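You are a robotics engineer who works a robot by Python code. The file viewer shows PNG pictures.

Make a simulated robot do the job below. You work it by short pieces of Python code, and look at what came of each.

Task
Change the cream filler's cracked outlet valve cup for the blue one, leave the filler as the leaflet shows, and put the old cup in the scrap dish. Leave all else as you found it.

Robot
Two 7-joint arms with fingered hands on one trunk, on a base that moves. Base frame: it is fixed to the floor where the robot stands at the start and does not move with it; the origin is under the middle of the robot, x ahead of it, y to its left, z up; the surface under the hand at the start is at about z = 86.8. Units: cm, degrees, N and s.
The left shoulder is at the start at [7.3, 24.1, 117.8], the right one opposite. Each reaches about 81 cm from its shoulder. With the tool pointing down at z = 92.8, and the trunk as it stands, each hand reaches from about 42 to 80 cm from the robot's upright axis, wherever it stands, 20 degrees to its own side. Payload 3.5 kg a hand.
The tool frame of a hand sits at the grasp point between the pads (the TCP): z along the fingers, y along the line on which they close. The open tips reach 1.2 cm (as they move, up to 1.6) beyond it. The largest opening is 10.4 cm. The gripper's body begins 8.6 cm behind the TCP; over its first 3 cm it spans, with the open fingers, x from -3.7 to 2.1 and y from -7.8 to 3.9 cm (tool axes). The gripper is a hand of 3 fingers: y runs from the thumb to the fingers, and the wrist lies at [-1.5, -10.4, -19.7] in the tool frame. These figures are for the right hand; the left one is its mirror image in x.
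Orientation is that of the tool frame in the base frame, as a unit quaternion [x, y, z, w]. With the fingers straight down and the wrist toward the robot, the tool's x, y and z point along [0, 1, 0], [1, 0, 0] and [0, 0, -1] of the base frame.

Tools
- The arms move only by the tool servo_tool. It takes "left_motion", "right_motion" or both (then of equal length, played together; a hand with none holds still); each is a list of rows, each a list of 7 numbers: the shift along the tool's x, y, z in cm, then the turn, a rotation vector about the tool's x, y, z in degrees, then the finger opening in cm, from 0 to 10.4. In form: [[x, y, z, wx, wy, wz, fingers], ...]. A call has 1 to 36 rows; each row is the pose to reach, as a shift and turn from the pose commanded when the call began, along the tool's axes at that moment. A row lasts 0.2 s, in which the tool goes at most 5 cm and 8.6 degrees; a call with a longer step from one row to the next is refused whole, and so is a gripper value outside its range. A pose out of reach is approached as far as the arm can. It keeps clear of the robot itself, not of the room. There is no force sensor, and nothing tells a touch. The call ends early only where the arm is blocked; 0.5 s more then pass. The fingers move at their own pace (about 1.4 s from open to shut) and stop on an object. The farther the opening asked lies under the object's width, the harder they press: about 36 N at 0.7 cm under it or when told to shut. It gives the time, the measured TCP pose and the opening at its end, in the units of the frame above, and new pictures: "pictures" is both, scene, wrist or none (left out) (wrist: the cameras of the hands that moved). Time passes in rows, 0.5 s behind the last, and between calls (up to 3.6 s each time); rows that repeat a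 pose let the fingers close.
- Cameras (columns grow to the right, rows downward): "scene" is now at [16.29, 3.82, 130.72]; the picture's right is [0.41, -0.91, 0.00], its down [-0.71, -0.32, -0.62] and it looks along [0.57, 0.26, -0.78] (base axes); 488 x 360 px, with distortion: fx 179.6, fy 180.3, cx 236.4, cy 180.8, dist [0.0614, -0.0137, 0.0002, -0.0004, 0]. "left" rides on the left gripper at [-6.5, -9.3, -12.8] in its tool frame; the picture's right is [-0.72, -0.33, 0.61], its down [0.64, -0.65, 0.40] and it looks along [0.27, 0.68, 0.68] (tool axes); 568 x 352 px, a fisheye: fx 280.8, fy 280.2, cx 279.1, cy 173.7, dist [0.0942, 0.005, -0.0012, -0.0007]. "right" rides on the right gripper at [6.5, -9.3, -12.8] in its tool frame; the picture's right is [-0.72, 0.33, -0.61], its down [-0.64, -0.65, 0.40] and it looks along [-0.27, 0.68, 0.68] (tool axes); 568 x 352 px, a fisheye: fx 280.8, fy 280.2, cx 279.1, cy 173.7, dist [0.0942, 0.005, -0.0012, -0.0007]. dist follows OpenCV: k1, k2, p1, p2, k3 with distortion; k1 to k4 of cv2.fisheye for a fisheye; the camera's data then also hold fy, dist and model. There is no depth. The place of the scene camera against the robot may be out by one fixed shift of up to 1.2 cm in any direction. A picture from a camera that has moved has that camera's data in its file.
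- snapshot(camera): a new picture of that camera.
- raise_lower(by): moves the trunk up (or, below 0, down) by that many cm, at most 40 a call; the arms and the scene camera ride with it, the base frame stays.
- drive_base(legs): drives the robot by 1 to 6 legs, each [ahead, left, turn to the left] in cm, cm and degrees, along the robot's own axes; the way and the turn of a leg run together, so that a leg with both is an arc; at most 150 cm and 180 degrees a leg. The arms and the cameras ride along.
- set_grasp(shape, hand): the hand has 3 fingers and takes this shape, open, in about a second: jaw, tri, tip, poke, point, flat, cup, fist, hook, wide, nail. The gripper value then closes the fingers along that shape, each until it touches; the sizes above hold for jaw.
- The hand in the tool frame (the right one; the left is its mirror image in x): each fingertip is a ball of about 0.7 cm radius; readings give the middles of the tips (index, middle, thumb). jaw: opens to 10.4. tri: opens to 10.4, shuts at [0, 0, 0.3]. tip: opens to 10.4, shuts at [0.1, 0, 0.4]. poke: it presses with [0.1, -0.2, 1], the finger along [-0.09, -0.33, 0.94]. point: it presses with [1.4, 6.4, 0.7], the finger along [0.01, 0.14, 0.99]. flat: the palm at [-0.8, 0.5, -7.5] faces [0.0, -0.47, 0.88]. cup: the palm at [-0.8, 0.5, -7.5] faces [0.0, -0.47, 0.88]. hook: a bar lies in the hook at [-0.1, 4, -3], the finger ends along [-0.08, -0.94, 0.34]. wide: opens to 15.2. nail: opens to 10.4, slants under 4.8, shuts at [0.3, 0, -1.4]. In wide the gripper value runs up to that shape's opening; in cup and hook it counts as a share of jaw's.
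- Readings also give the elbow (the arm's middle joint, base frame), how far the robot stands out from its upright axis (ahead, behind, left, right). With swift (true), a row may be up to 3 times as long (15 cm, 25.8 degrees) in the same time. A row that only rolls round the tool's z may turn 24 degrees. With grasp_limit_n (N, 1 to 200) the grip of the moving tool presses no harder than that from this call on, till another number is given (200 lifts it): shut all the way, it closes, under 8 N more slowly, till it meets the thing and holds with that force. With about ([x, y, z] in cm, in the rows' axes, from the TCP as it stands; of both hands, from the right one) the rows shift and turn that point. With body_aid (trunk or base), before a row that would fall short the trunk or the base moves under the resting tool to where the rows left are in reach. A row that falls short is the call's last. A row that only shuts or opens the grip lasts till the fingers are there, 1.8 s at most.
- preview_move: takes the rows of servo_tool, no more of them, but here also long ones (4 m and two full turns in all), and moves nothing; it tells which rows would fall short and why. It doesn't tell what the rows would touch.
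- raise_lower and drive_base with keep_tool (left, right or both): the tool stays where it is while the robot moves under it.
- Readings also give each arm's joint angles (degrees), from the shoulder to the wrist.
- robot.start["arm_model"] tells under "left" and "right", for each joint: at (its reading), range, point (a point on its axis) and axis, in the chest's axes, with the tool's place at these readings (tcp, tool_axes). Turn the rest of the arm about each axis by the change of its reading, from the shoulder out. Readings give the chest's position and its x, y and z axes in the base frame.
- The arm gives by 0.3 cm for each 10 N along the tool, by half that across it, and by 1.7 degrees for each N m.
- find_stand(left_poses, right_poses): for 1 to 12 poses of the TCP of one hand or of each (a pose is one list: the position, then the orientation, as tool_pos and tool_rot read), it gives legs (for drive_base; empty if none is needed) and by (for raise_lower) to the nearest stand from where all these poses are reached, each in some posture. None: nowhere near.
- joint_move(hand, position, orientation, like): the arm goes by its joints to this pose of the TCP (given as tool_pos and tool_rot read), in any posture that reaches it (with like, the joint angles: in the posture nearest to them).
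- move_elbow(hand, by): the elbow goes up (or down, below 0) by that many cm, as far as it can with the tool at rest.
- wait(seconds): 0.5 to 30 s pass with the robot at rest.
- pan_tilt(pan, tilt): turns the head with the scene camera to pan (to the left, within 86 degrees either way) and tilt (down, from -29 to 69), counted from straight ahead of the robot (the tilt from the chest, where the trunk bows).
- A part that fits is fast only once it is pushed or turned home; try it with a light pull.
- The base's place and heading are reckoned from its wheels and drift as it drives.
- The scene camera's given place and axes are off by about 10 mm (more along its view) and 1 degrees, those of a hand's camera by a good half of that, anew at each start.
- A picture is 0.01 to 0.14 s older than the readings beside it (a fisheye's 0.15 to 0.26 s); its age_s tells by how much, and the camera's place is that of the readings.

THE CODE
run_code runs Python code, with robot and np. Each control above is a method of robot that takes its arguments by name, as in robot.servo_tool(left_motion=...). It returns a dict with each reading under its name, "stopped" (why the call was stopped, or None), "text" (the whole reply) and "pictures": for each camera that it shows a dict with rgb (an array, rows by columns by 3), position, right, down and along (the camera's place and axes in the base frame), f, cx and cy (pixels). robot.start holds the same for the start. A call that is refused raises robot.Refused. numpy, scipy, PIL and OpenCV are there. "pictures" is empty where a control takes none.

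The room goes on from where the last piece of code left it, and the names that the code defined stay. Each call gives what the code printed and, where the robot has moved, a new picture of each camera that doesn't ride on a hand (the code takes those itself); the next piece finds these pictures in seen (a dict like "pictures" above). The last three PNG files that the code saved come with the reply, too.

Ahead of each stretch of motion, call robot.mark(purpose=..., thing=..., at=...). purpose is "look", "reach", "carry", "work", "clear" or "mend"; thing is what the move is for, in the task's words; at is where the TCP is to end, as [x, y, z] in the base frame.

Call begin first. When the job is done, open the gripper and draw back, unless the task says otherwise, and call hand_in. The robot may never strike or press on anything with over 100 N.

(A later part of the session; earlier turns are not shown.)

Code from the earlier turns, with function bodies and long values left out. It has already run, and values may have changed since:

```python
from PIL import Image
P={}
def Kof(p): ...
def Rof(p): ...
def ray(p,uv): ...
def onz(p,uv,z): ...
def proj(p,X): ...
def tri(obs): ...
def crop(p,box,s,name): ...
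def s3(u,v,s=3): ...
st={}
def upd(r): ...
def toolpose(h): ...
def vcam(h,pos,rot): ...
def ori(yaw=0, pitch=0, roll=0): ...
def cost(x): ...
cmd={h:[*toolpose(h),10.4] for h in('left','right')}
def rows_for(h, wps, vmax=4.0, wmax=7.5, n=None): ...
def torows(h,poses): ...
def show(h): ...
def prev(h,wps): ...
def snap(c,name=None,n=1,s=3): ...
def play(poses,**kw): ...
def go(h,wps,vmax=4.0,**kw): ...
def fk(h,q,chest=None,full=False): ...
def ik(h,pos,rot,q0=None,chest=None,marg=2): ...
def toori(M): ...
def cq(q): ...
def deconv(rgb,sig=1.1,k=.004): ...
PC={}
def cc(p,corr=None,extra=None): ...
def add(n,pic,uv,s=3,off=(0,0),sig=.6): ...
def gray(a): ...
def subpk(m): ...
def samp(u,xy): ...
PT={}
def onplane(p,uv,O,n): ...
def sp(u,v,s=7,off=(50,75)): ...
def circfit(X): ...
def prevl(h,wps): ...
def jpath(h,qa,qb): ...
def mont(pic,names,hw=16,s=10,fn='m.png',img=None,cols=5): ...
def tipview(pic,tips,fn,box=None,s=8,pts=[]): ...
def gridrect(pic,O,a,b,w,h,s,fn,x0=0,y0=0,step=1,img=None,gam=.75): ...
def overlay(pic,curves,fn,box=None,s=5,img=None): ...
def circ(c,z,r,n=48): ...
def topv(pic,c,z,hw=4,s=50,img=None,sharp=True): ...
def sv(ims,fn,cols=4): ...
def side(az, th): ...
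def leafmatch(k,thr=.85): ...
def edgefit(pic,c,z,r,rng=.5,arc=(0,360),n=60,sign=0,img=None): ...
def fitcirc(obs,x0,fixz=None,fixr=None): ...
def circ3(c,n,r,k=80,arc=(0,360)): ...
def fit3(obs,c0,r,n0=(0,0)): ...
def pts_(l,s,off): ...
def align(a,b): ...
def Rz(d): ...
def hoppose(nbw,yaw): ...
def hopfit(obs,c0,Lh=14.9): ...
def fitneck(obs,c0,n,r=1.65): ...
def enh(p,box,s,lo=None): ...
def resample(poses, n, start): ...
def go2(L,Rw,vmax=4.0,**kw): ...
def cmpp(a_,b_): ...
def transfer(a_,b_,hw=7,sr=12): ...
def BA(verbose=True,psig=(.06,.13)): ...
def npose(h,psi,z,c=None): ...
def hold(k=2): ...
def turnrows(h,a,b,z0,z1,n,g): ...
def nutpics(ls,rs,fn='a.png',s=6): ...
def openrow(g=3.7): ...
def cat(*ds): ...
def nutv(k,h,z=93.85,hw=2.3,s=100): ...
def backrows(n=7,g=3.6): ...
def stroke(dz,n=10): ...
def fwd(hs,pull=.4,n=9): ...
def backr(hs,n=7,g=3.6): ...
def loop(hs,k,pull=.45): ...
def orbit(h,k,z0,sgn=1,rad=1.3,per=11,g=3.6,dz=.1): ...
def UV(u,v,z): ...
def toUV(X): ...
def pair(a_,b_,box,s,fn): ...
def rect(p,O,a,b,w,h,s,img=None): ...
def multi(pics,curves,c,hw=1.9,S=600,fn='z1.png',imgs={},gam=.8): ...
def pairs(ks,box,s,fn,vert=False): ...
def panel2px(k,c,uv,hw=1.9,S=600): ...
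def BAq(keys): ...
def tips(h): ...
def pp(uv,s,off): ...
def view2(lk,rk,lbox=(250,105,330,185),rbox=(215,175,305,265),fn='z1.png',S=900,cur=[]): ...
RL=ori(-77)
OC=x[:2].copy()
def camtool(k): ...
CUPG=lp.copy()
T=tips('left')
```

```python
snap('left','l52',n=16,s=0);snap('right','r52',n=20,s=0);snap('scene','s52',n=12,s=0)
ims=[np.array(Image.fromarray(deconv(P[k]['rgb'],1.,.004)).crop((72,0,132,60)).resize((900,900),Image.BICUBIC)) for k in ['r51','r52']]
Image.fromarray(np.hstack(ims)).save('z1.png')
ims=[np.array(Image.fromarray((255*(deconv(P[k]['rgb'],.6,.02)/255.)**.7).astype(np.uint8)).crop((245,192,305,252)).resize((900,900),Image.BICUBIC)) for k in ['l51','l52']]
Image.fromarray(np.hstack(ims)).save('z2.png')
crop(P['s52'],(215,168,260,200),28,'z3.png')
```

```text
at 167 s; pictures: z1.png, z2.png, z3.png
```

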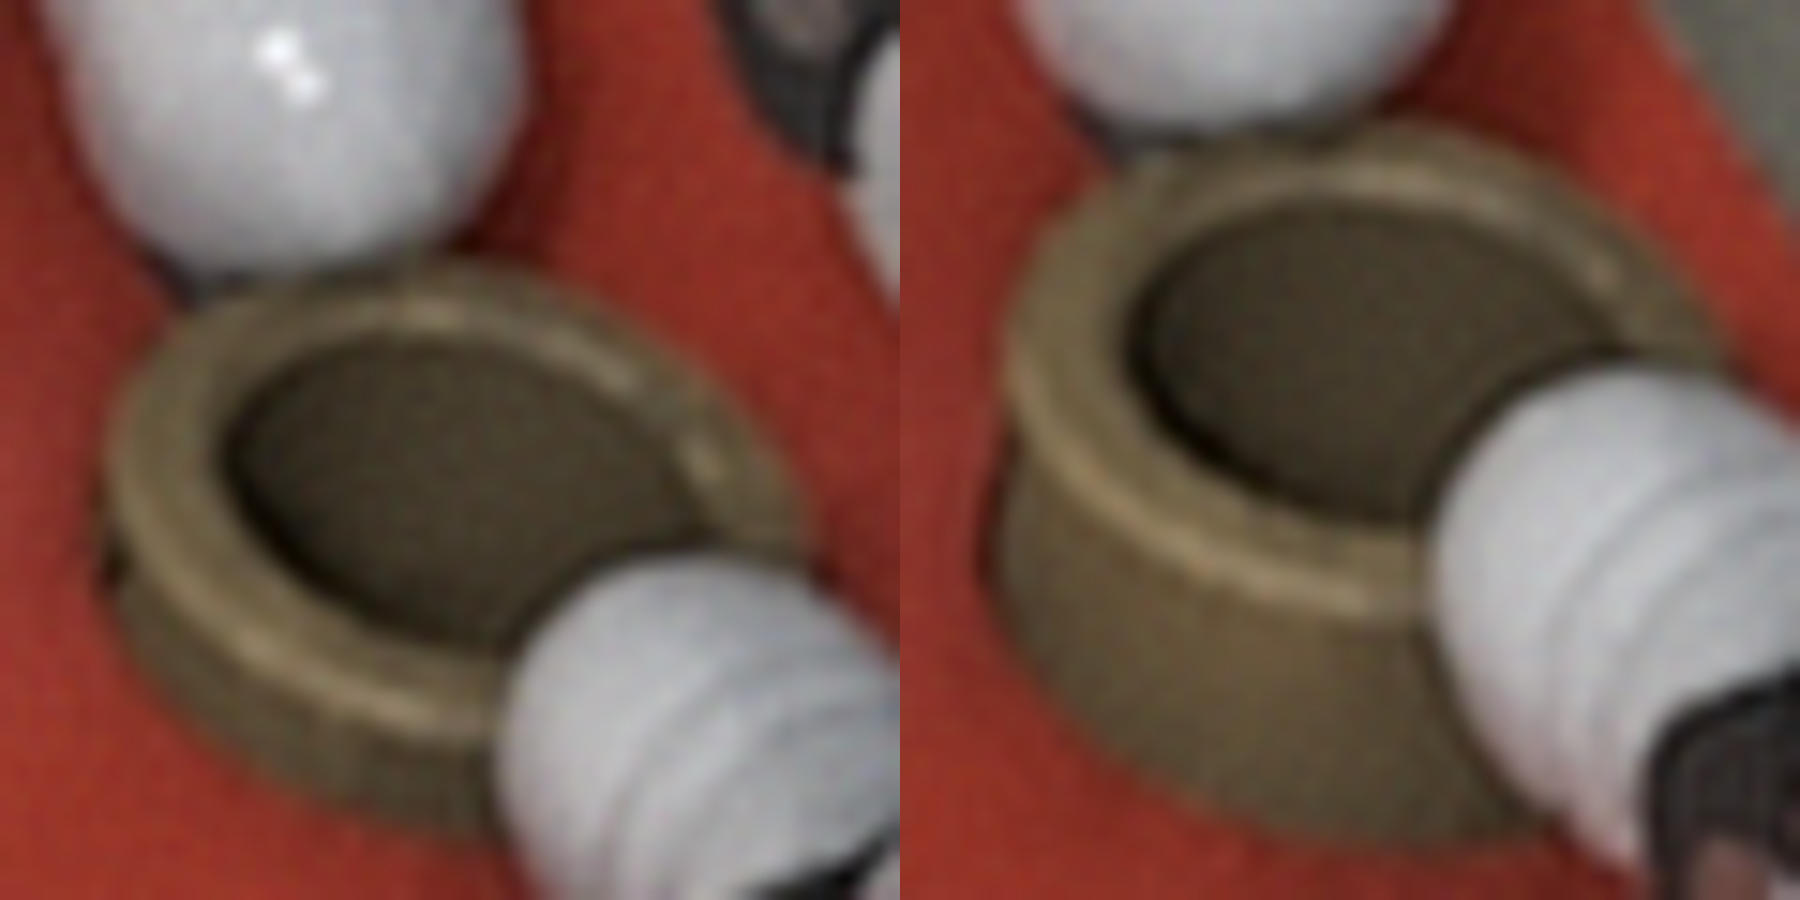

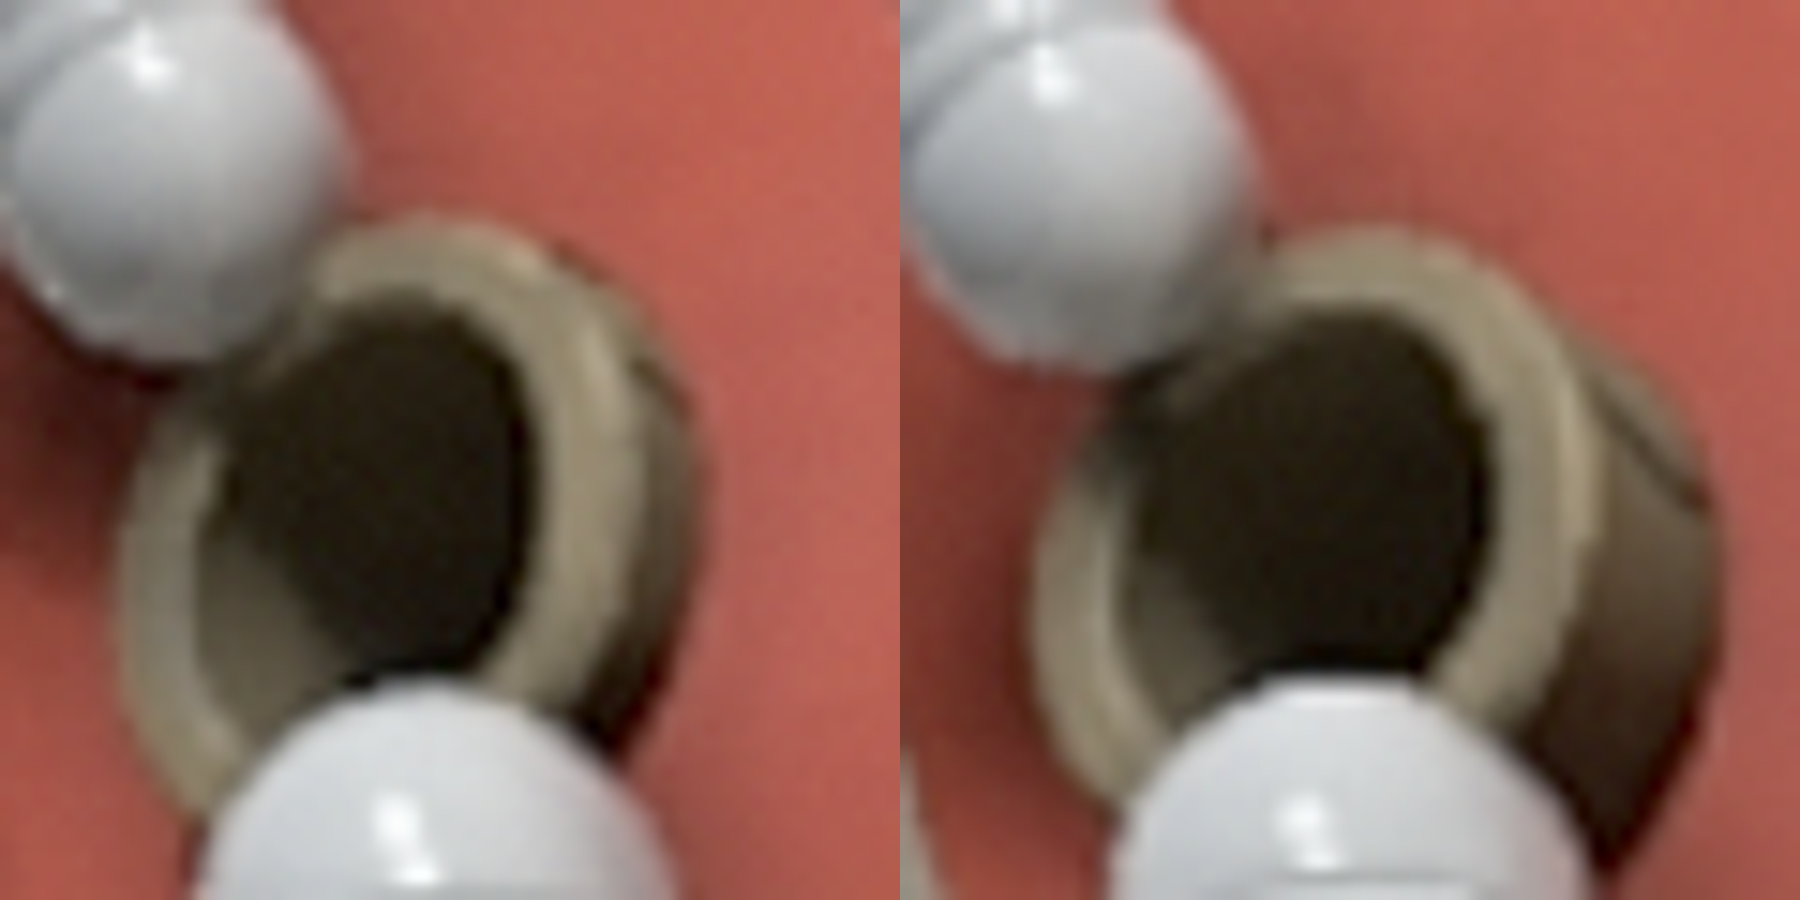

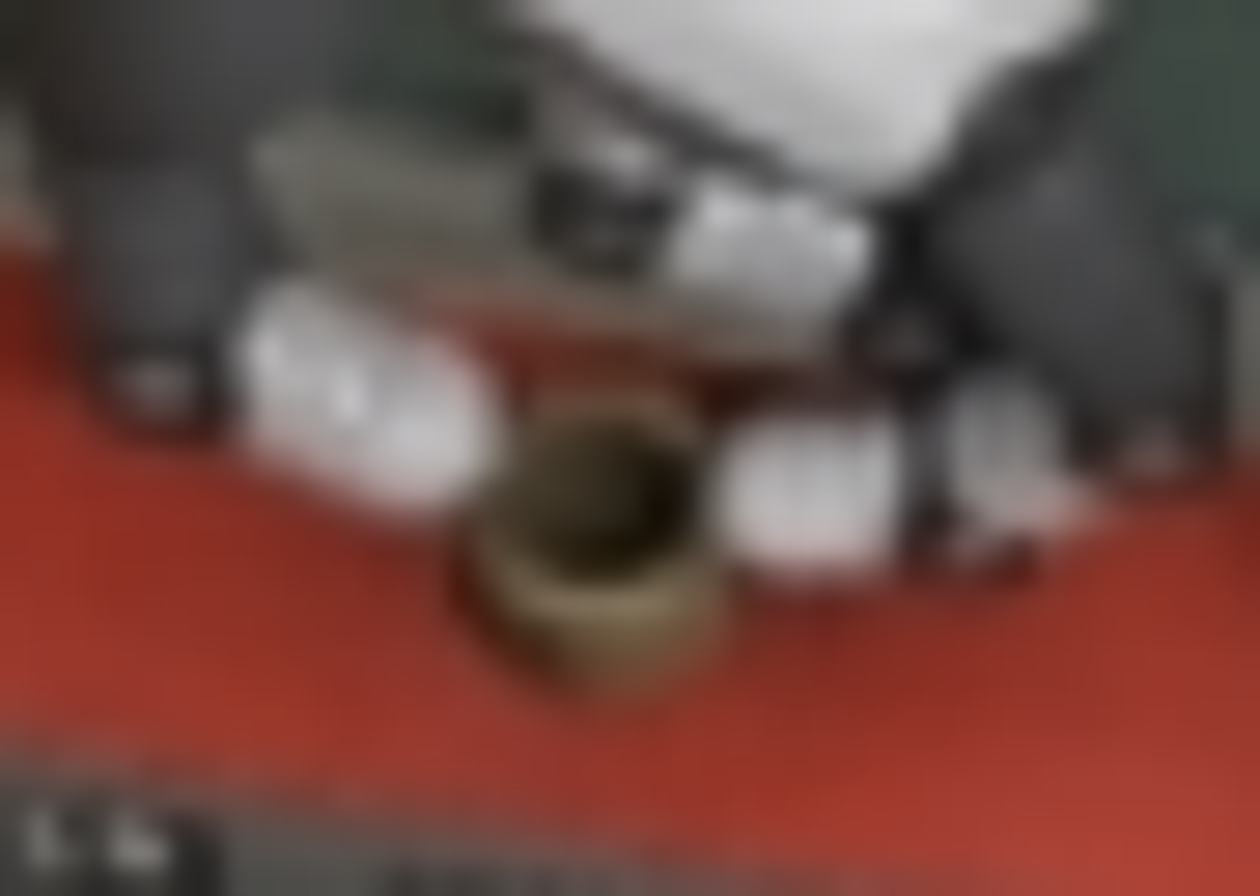

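```python
robot.mark(purpose='carry',thing='old outlet valve cup',at=list(map(float,CUPG+[0,.05,3.3])))
r=go('left',[(CUPG+[0,0.05,3.3],None,0.,.4)]+hold(1))
print(st['left_fingertips'],st['left_opening'],st['right_opening'])
snap('left','l53',n=8,s=0);snap('right','r53',n=8,s=0)
view2('l53','r53',lbox=(215,160,345,290),rbox=(55,0,175,120))
```

```text
left pos [41.21 14.94 93.31] err [ 0.21 -0.04 -0.01] rerr [-0.07 -0.35  0.21] open 1.78 J [81.8, 59.9, -78.4, 122.8, 91.7, -56.1, -18.1]
[[-0.33, 1.54, -1.19], [0.9, -0.3, -5.53], [-0.27, -2.07, -1.44]] 1.78 0.13
at 169 s; pictures: scene, z1.png
```

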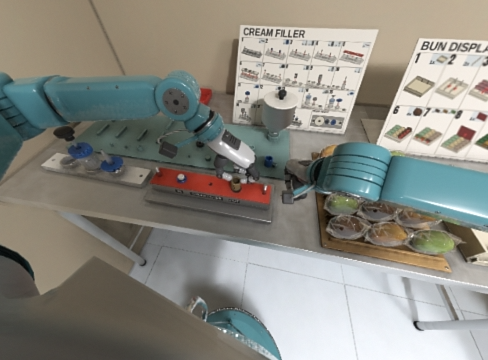

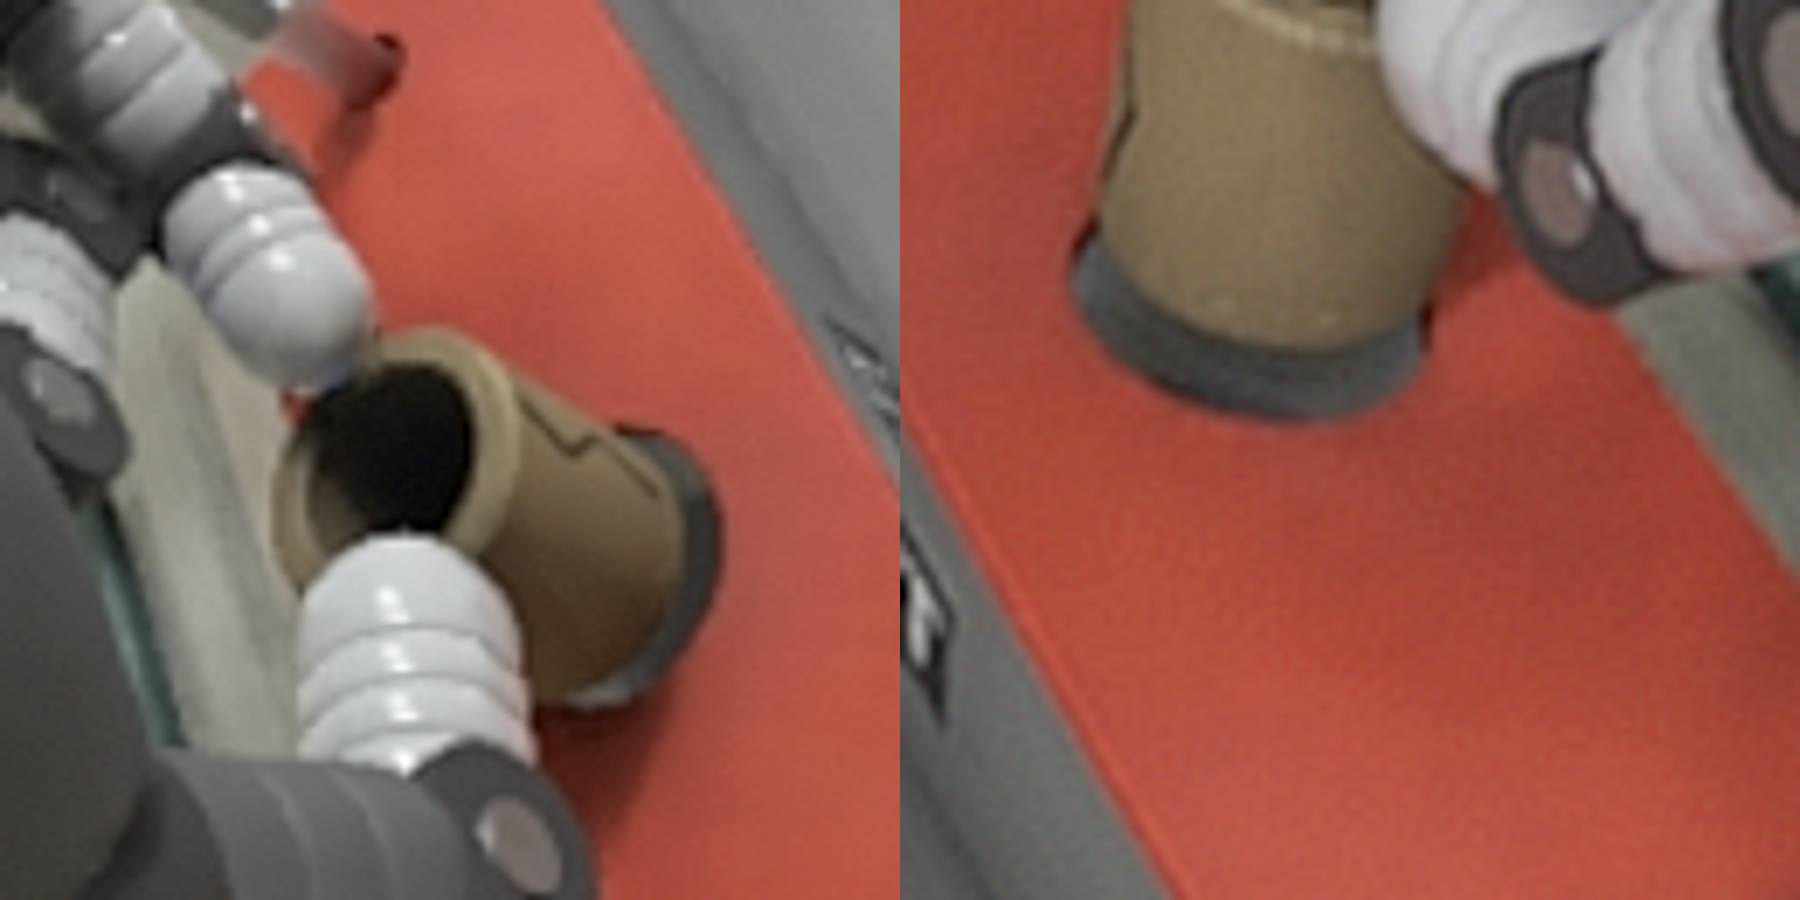

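```python
def relpose(k,ref):
    # make picture k use the corrected camera pose of picture ref (camera has not moved)
    for f in ('position','right','down','along'): P[k][f]=P[ref][f]
    PC[k]=PC[ref].copy()
relpose('r53','r49')
c=np.array([40.92,15.02])
multi(['l53','r53'],[circ(OC,90.83,1.42,40),circ(c,91.25,1.27,40),circ(c,94.15,1.27,40)],[*OC,92.2],hw=2.8,S=900,fn='z1.png')
PARK=np.array([56.,26.5])
d=PARK-c;p0=cmd['left'][0]
wL=[(p0+[0,0,.7],None,0.,.7),(p0+[*(d*.1),1.0],None,0.,1.5),(p0+[*(d*.6),.6],None,0.,2.6),(p0+[*(d*.92),-1.2],None,0.,2.4),(p0+[*d,-3.2],None,0.,1.3)]
print(robot.preview_move(left_motion=torows('left',rows_for('left',wL+[(p0+[*d,-4.5],None,0.),([56.3,11,91.],None,3.6),([56.3,11,87.6],None,3.6)])))['text'])
```

```text
every row is in reach
left fingertips at the last pose, as now bent (base frame): [[56.4, 9.5, 88.8], [57.2, 11.5, 93.2], [55.8, 12.9, 89.1]]
at 169 s; pictures: scene, z1.png
```

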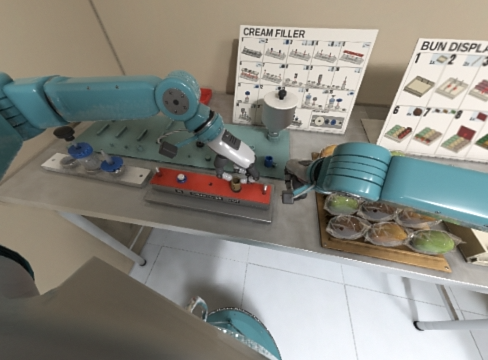

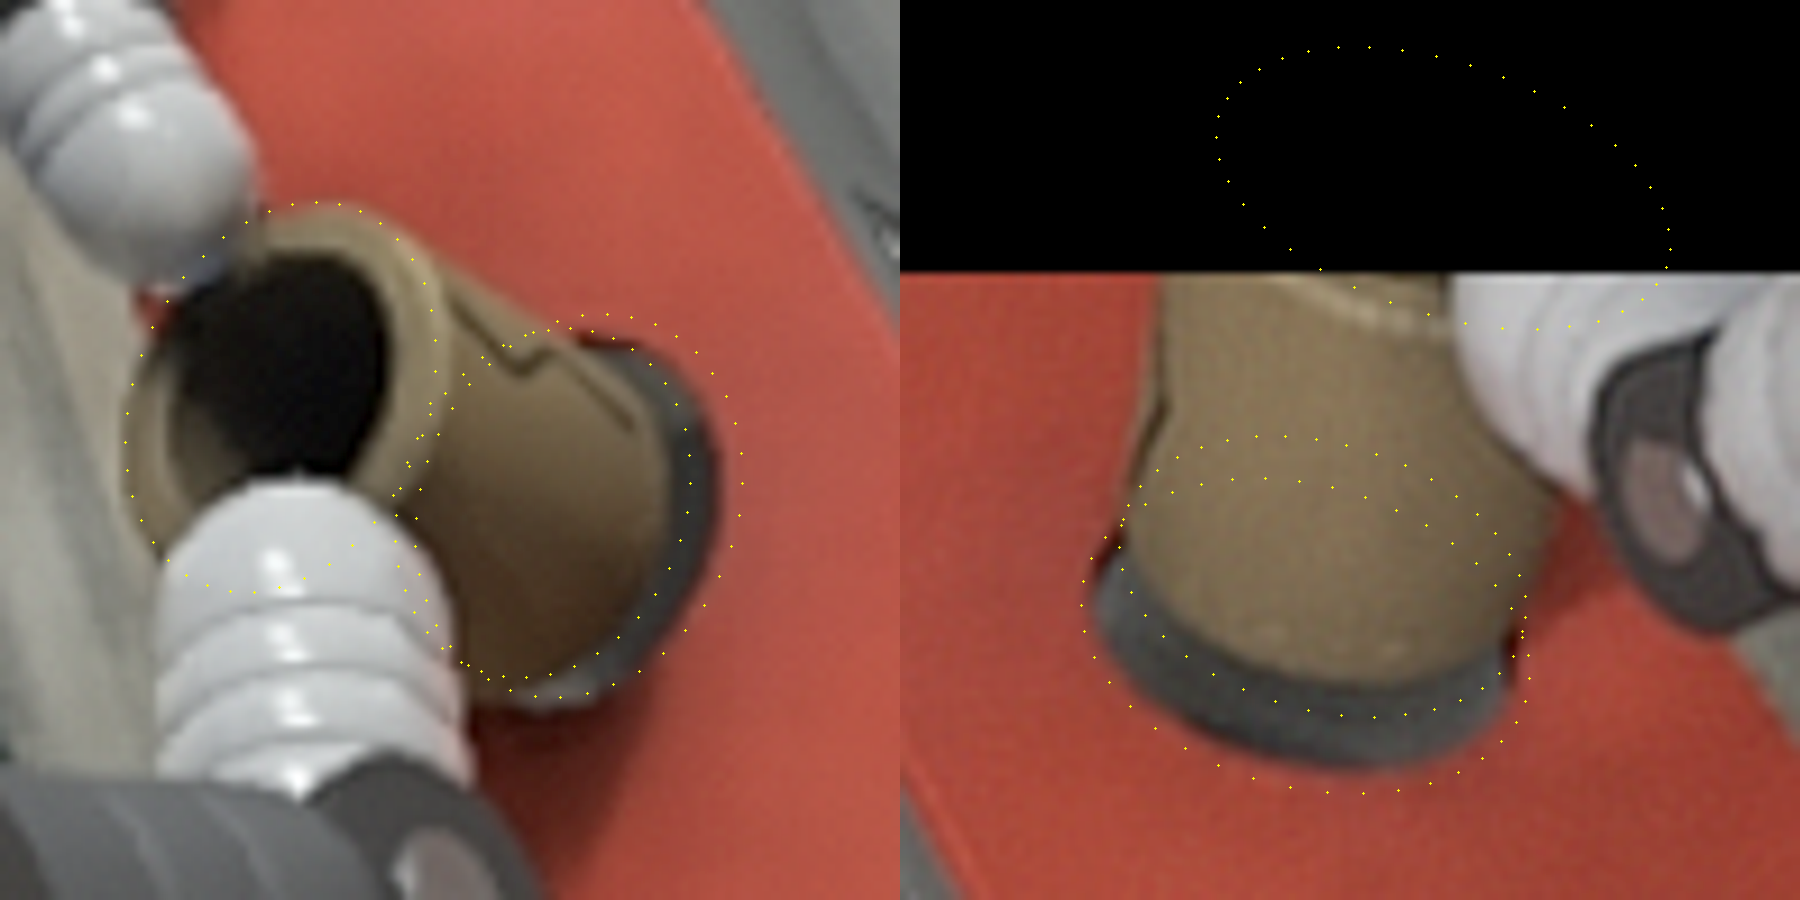

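```python
pk=np.array([*(p0[:2]+d),88.78])
robot.mark(purpose='carry',thing='old outlet valve cup',at=list(map(float,pk)))
r=go('left',wL+[(pk+[0,0,.45],None,0.,.6),(pk,None,0.,.25)]+hold(1))
print(st['left_fingertips'],st['left_opening'],st['right_opening'])
snap('left','l54',n=8,s=0);snap('right','r54',n=8,s=2.5)
pairs(['l53','l54'],(215,160,345,290),7,'z1.png')
```

```text
left pos [56.35 26.59 88.79] err [0.27 0.13 0.01] rerr [-0.09 -0.24  0.21] open 1.81 J [78.9, 48.7, -73.4, 72.4, 109.4, -67.2, -62.2]
[[-0.28, 1.38, -1.31], [0.96, -0.3, -5.51], [-0.08, -2.12, -1.44]] 1.81 0.13
at 172 s; pictures: scene, r54.png, z1.png
```

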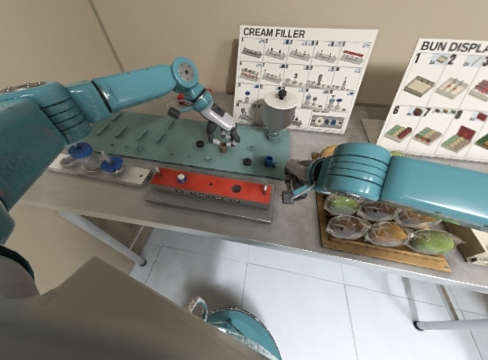

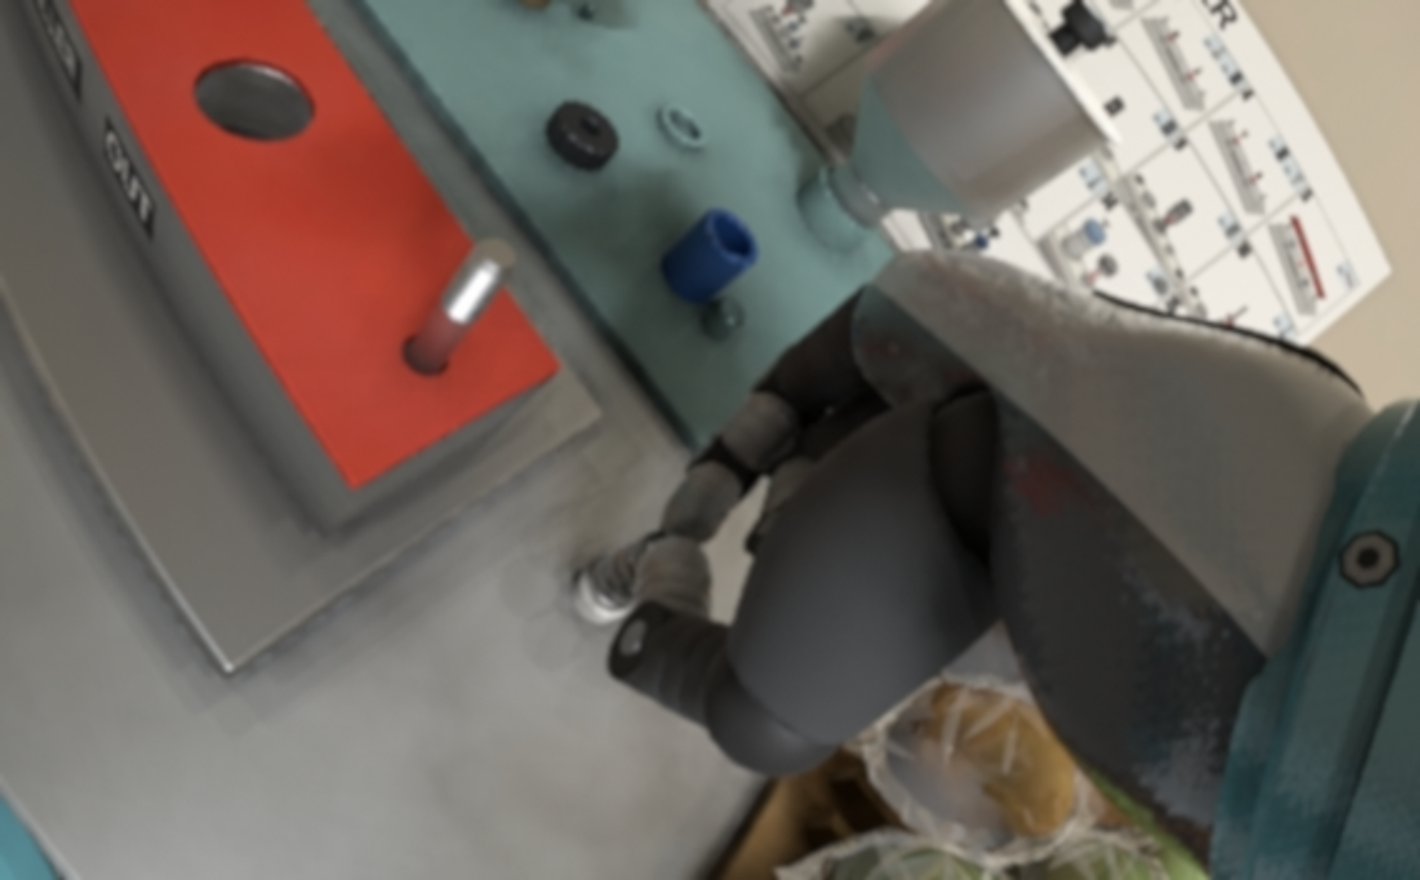

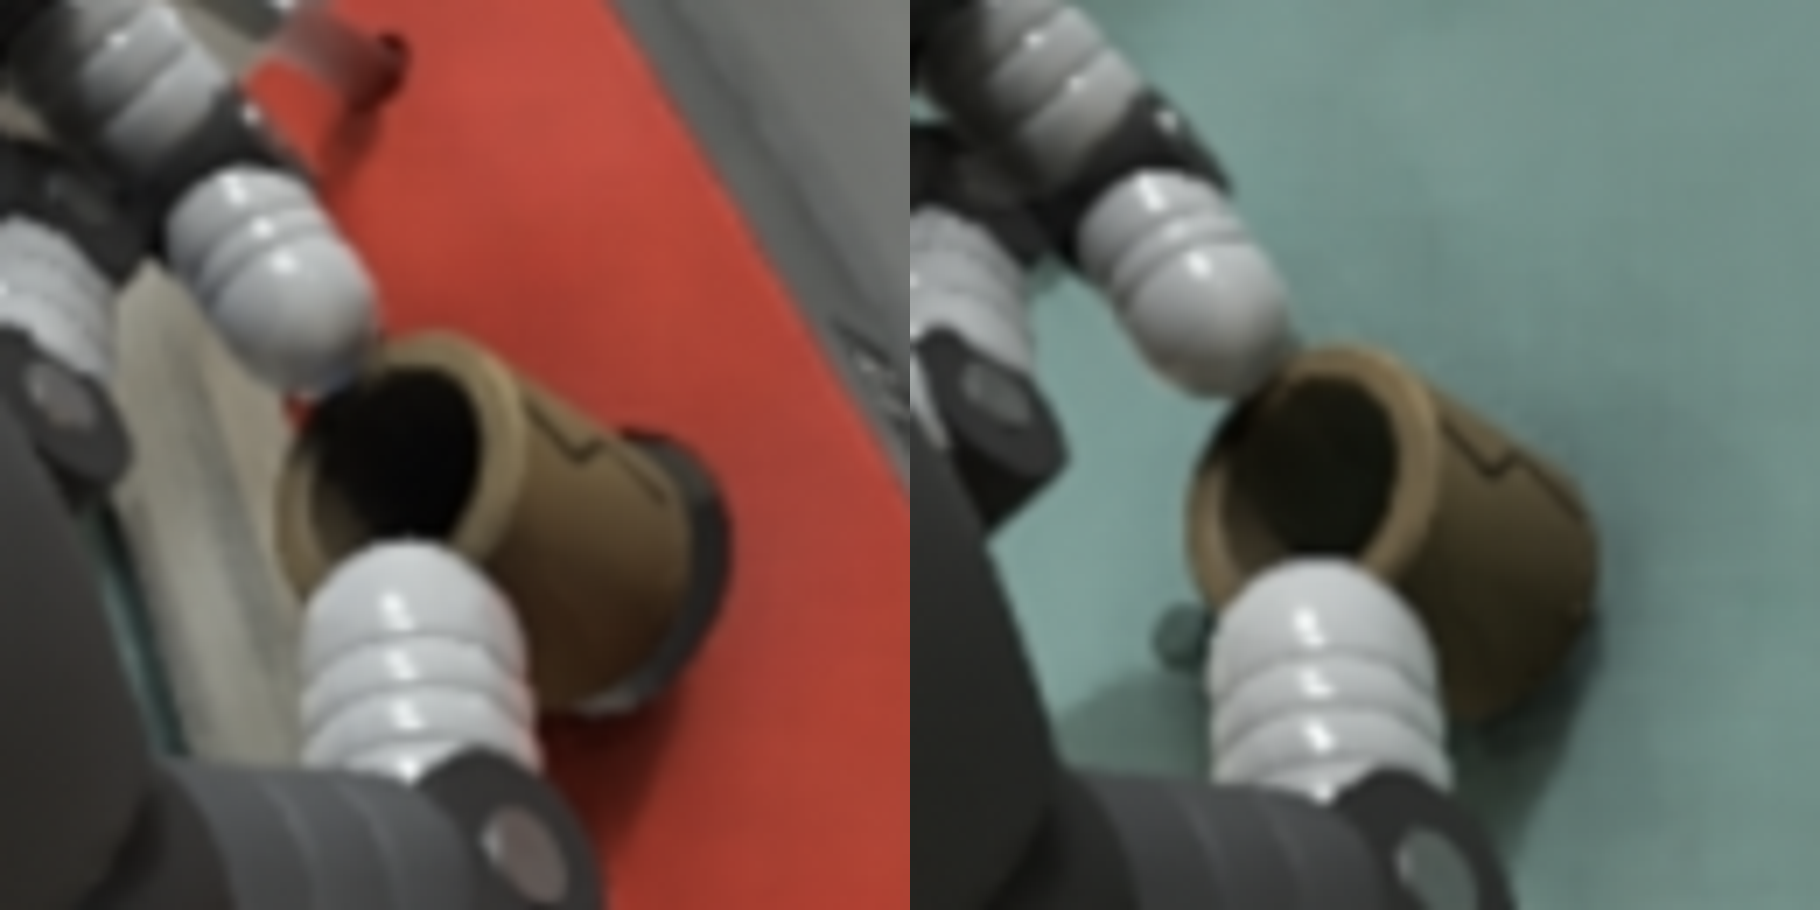

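```python
robot.mark(purpose='clear',thing='old outlet valve cup',at=list(map(float,pk+[0,0,2])))
r=go('left',[(pk+[0,0,-.08],None,1.),(None,None,3.7),(pk+[0,0,1.8],None,3.7,1.0)])
BC=PT['cuptop'][:2].copy()
bp=np.array([*BC,90.6])-RL.apply([-.15,0,0])-[.15,.08,0]
robot.mark(purpose='reach',thing='blue valve cup',at=list(map(float,bp)))
r=go('left',[([56.1,22,91.4],None,3.7,2.6),(bp+[0,2,.6],None,3.7,3.3),(bp,None,3.7,1.2)]+hold(1))
snap('left','l55',n=8,s=0);snap('right','r55',n=8,s=0);snap('scene','s55',n=4,s=0);relpose('r55','r49')
T=tips('left');print(T,(T[0]+T[2])/2,st['right_opening'])
multi(['l55','r55'],[circ(BC,89.68,1.28),circ(BC,89.68,.89,30),circ(BC,86.9,1.27,30),T[0][None],T[2][None]],[*BC,89.5],hw=3.6,S=900,fn='z1.png')
crop(P['s55'],(190,110,310,200),10,'z2.png')
```

```text
left pos [56.18 26.5  90.74] err [0.1  0.04 0.16] rerr [-0.07 -0.35  0.21] open 3.89 J [81.5, 49.5, -74.7, 73.4, 110.4, -68.1, -61.0]
left pos [56.22 10.81 90.74] err [ 0.02 -0.15  0.14] rerr [ 0.03 -0.23  0.21] open 3.89 J [83.5, 34.2, -78.6, 79.1, 99.4, -59.8, -39.4]
[[56.65  8.23 92.2 ]
 [56.97 11.48 95.39]
 [55.53 13.43 92.27]] [56.09 10.83 92.23] 0.13
at 176 s; pictures: scene, z1.png, z2.png
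```

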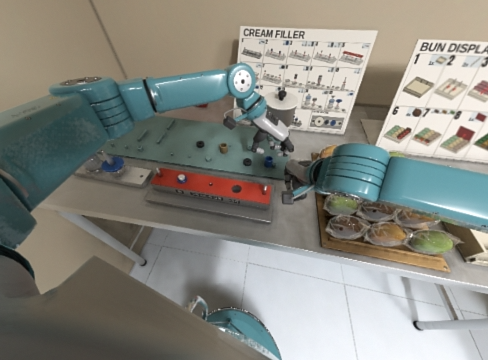

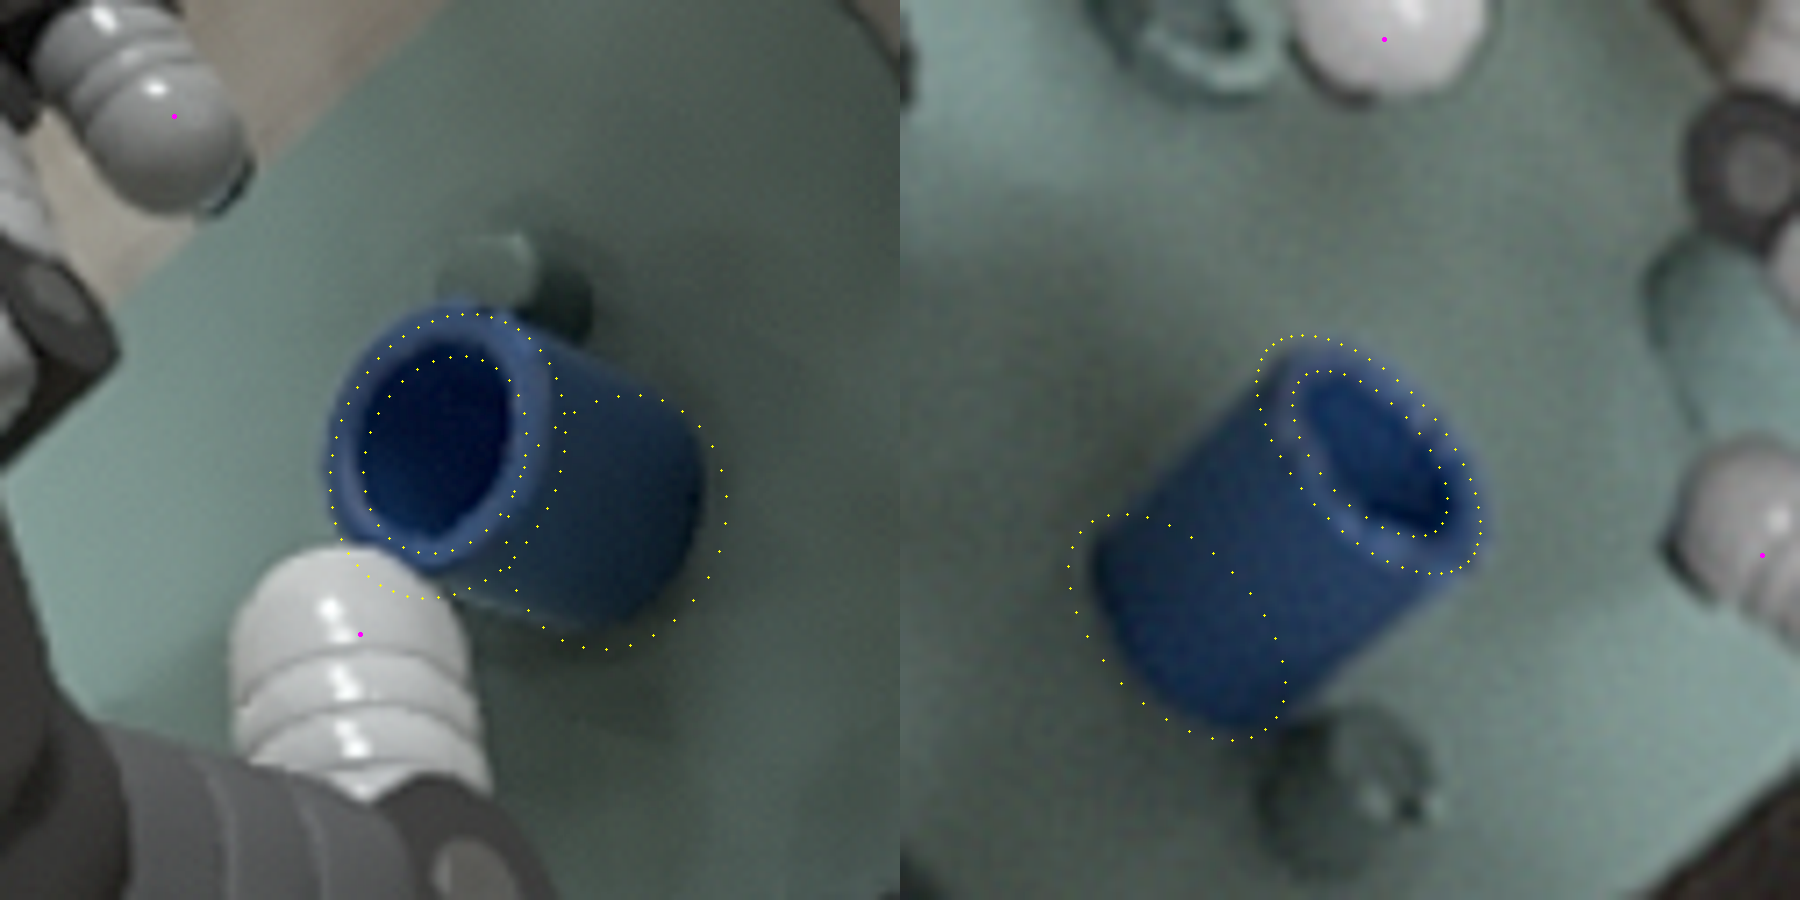

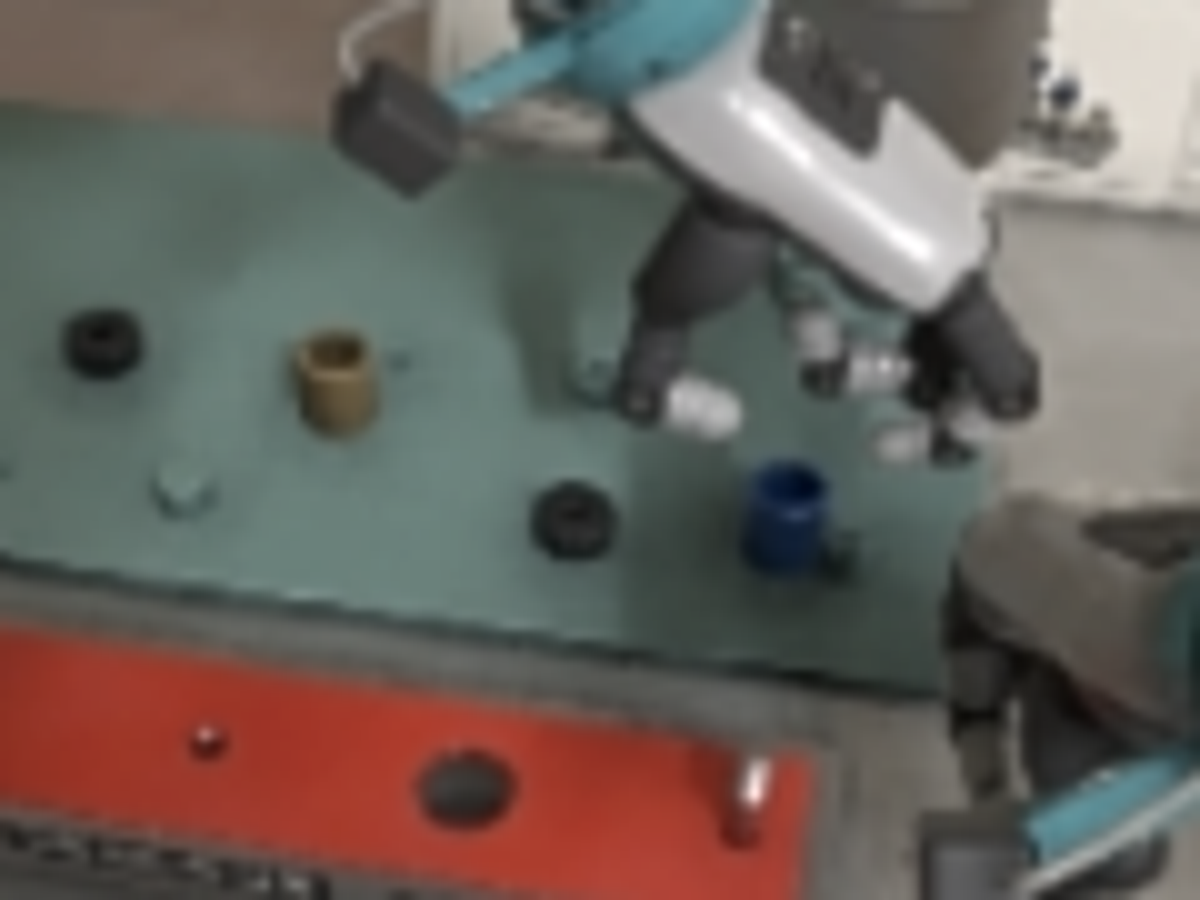

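```python
e1=edgefit('l55',BC+[.1,-.05],89.68,.88,.3)
x,res=fitcirc([('l55',e1)],[*BC,89.68,.88],fixz=89.68);print(x,res)
e2=edgefit('r55',BC,89.68,.88,.3,img=deconv(P['r55']['rgb'],1.,.005))
x2,res=fitcirc([('l55',e1),('r55',e2)],[*BC,89.68,.88]);print(x2,res)
mid=(T[0]+T[2])/2;print('shift',x[:2]-mid[:2],x2[:2]-mid[:2])
# same check for the old cup pictures, for comparison
e=edgefit('l49',OC,91.2,.88,.25);pc=PC.pop('l49');print(fitcirc([('l49',e)],[*OC,91.2,.88],fixz=91.2),'tips 40.95 15.03');PC['l49']=pc
```

```text
[56.28 10.81 89.68  0.89] 0.019804673133507644
[56.21 10.88 89.77  0.88] 0.04609630831046185
shift [ 0.2  -0.02] [0.12 0.05]
(array([40.9 , 14.98, 91.2 ,  0.9 ]), np.float64(0.016240005245734823)) tips 40.95 15.03
at 176 s; pictures: none, as the robot has not moved
```

```python
bp=cmd['left'][0]+[.17,-.08,0];bp[2]=87.78
robot.mark(purpose='reach',thing='blue valve cup',at=list(map(float,bp)))
r=go('left',[(bp+[0,0,1.6],None,3.7,1.3),(bp,None,3.4,.6),(None,None,3.4),(None,None,0.)]+hold(2),grasp_limit_n=8)
print(st['left_fingertips'],st['left_opening'])
snap('left','l56',n=8,s=0);snap('right','r56',n=8,s=0);relpose('r56','r49')
T=tips('left');print(T)
multi(['l56','r56'],[circ(x2[:2],89.72,1.28),circ(x2[:2],86.9,1.27,30),T[0][None],T[2][None]],[*BC,88.7],hw=3.2,S=900,fn='z1.png');
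```

```text
left pos [56.37 10.89 87.97] err [-0.    0.01  0.19] rerr [-0.19 -0.37  0.21] open 1.95 J [81.7, 33.4, -80.7, 77.1, 99.8, -56.7, -41.8]
[[-0.21, 1.73, -1.31], [0.89, -0.33, -5.21], [-0.29, -1.93, -1.56]] 1.95
[[56.55  9.16 89.29]
 [57.13 11.43 93.18]
 [55.64 12.71 89.52]]
at 179 s; pictures: scene, z1.png
```

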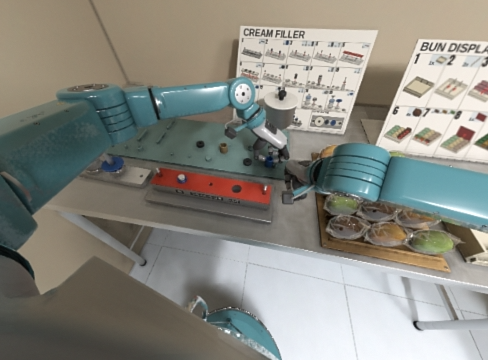

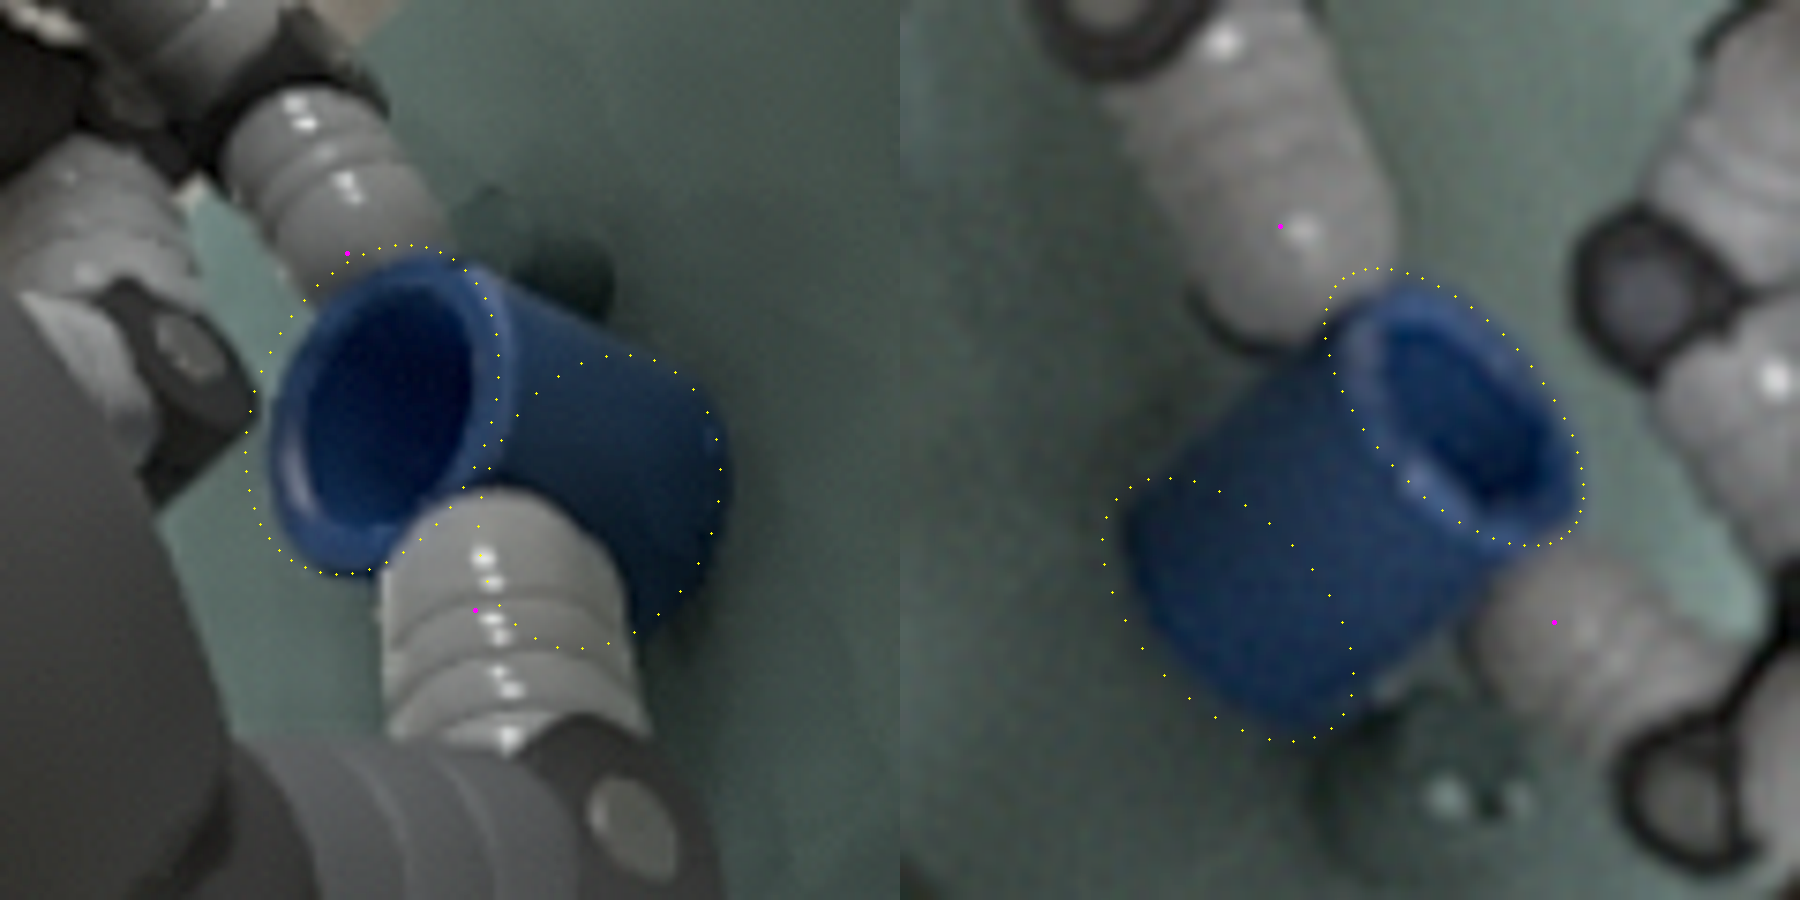

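```python
BG=cmd['left'][0].copy();hv=np.array([41.0,14.92,92.45])
robot.mark(purpose='carry',thing='blue valve cup',at=[41.0,14.92,90.7])
r=go('left',[(BG+[0,0,1.5],None,0.,.75),(BG+[-2.,.8,4.6],None,0.,1.9),(UV(7.2,6,93.4),None,0.,2.6),(hv+[.6,.1,.7],None,0.,2.0),(hv,None,0.,.6)]+hold(2))
print(st['left_fingertips'],st['left_opening'],st['right_opening'])
snap('left','l57',n=12,s=0);snap('right','r57',n=12,s=0);relpose('r57','r49')
pairs(['l53','l57'],(215,160,345,290),7,'z1.png')
ims=[np.array(Image.fromarray(deconv(P[k]['rgb'],1.,.004)).crop((62,0,142,80)).resize((640,640),Image.BICUBIC)) for k in ['r53','r54','r57']]
Image.fromarray(np.hstack(ims)).save('z2.png')
```

```text
left pos [41.21 14.89 92.46] err [ 0.21 -0.03  0.01] rerr [ 0.23  0.03 -0.14] open 1.98 J [82.0, 59.4, -80.5, 122.0, 91.4, -55.0, -18.9]
[[-0.21, 1.73, -1.31], [0.81, -0.3, -5.51], [-0.29, -1.93, -1.56]] 1.98 0.13
at 182 s; pictures: scene, z1.png, z2.png
```

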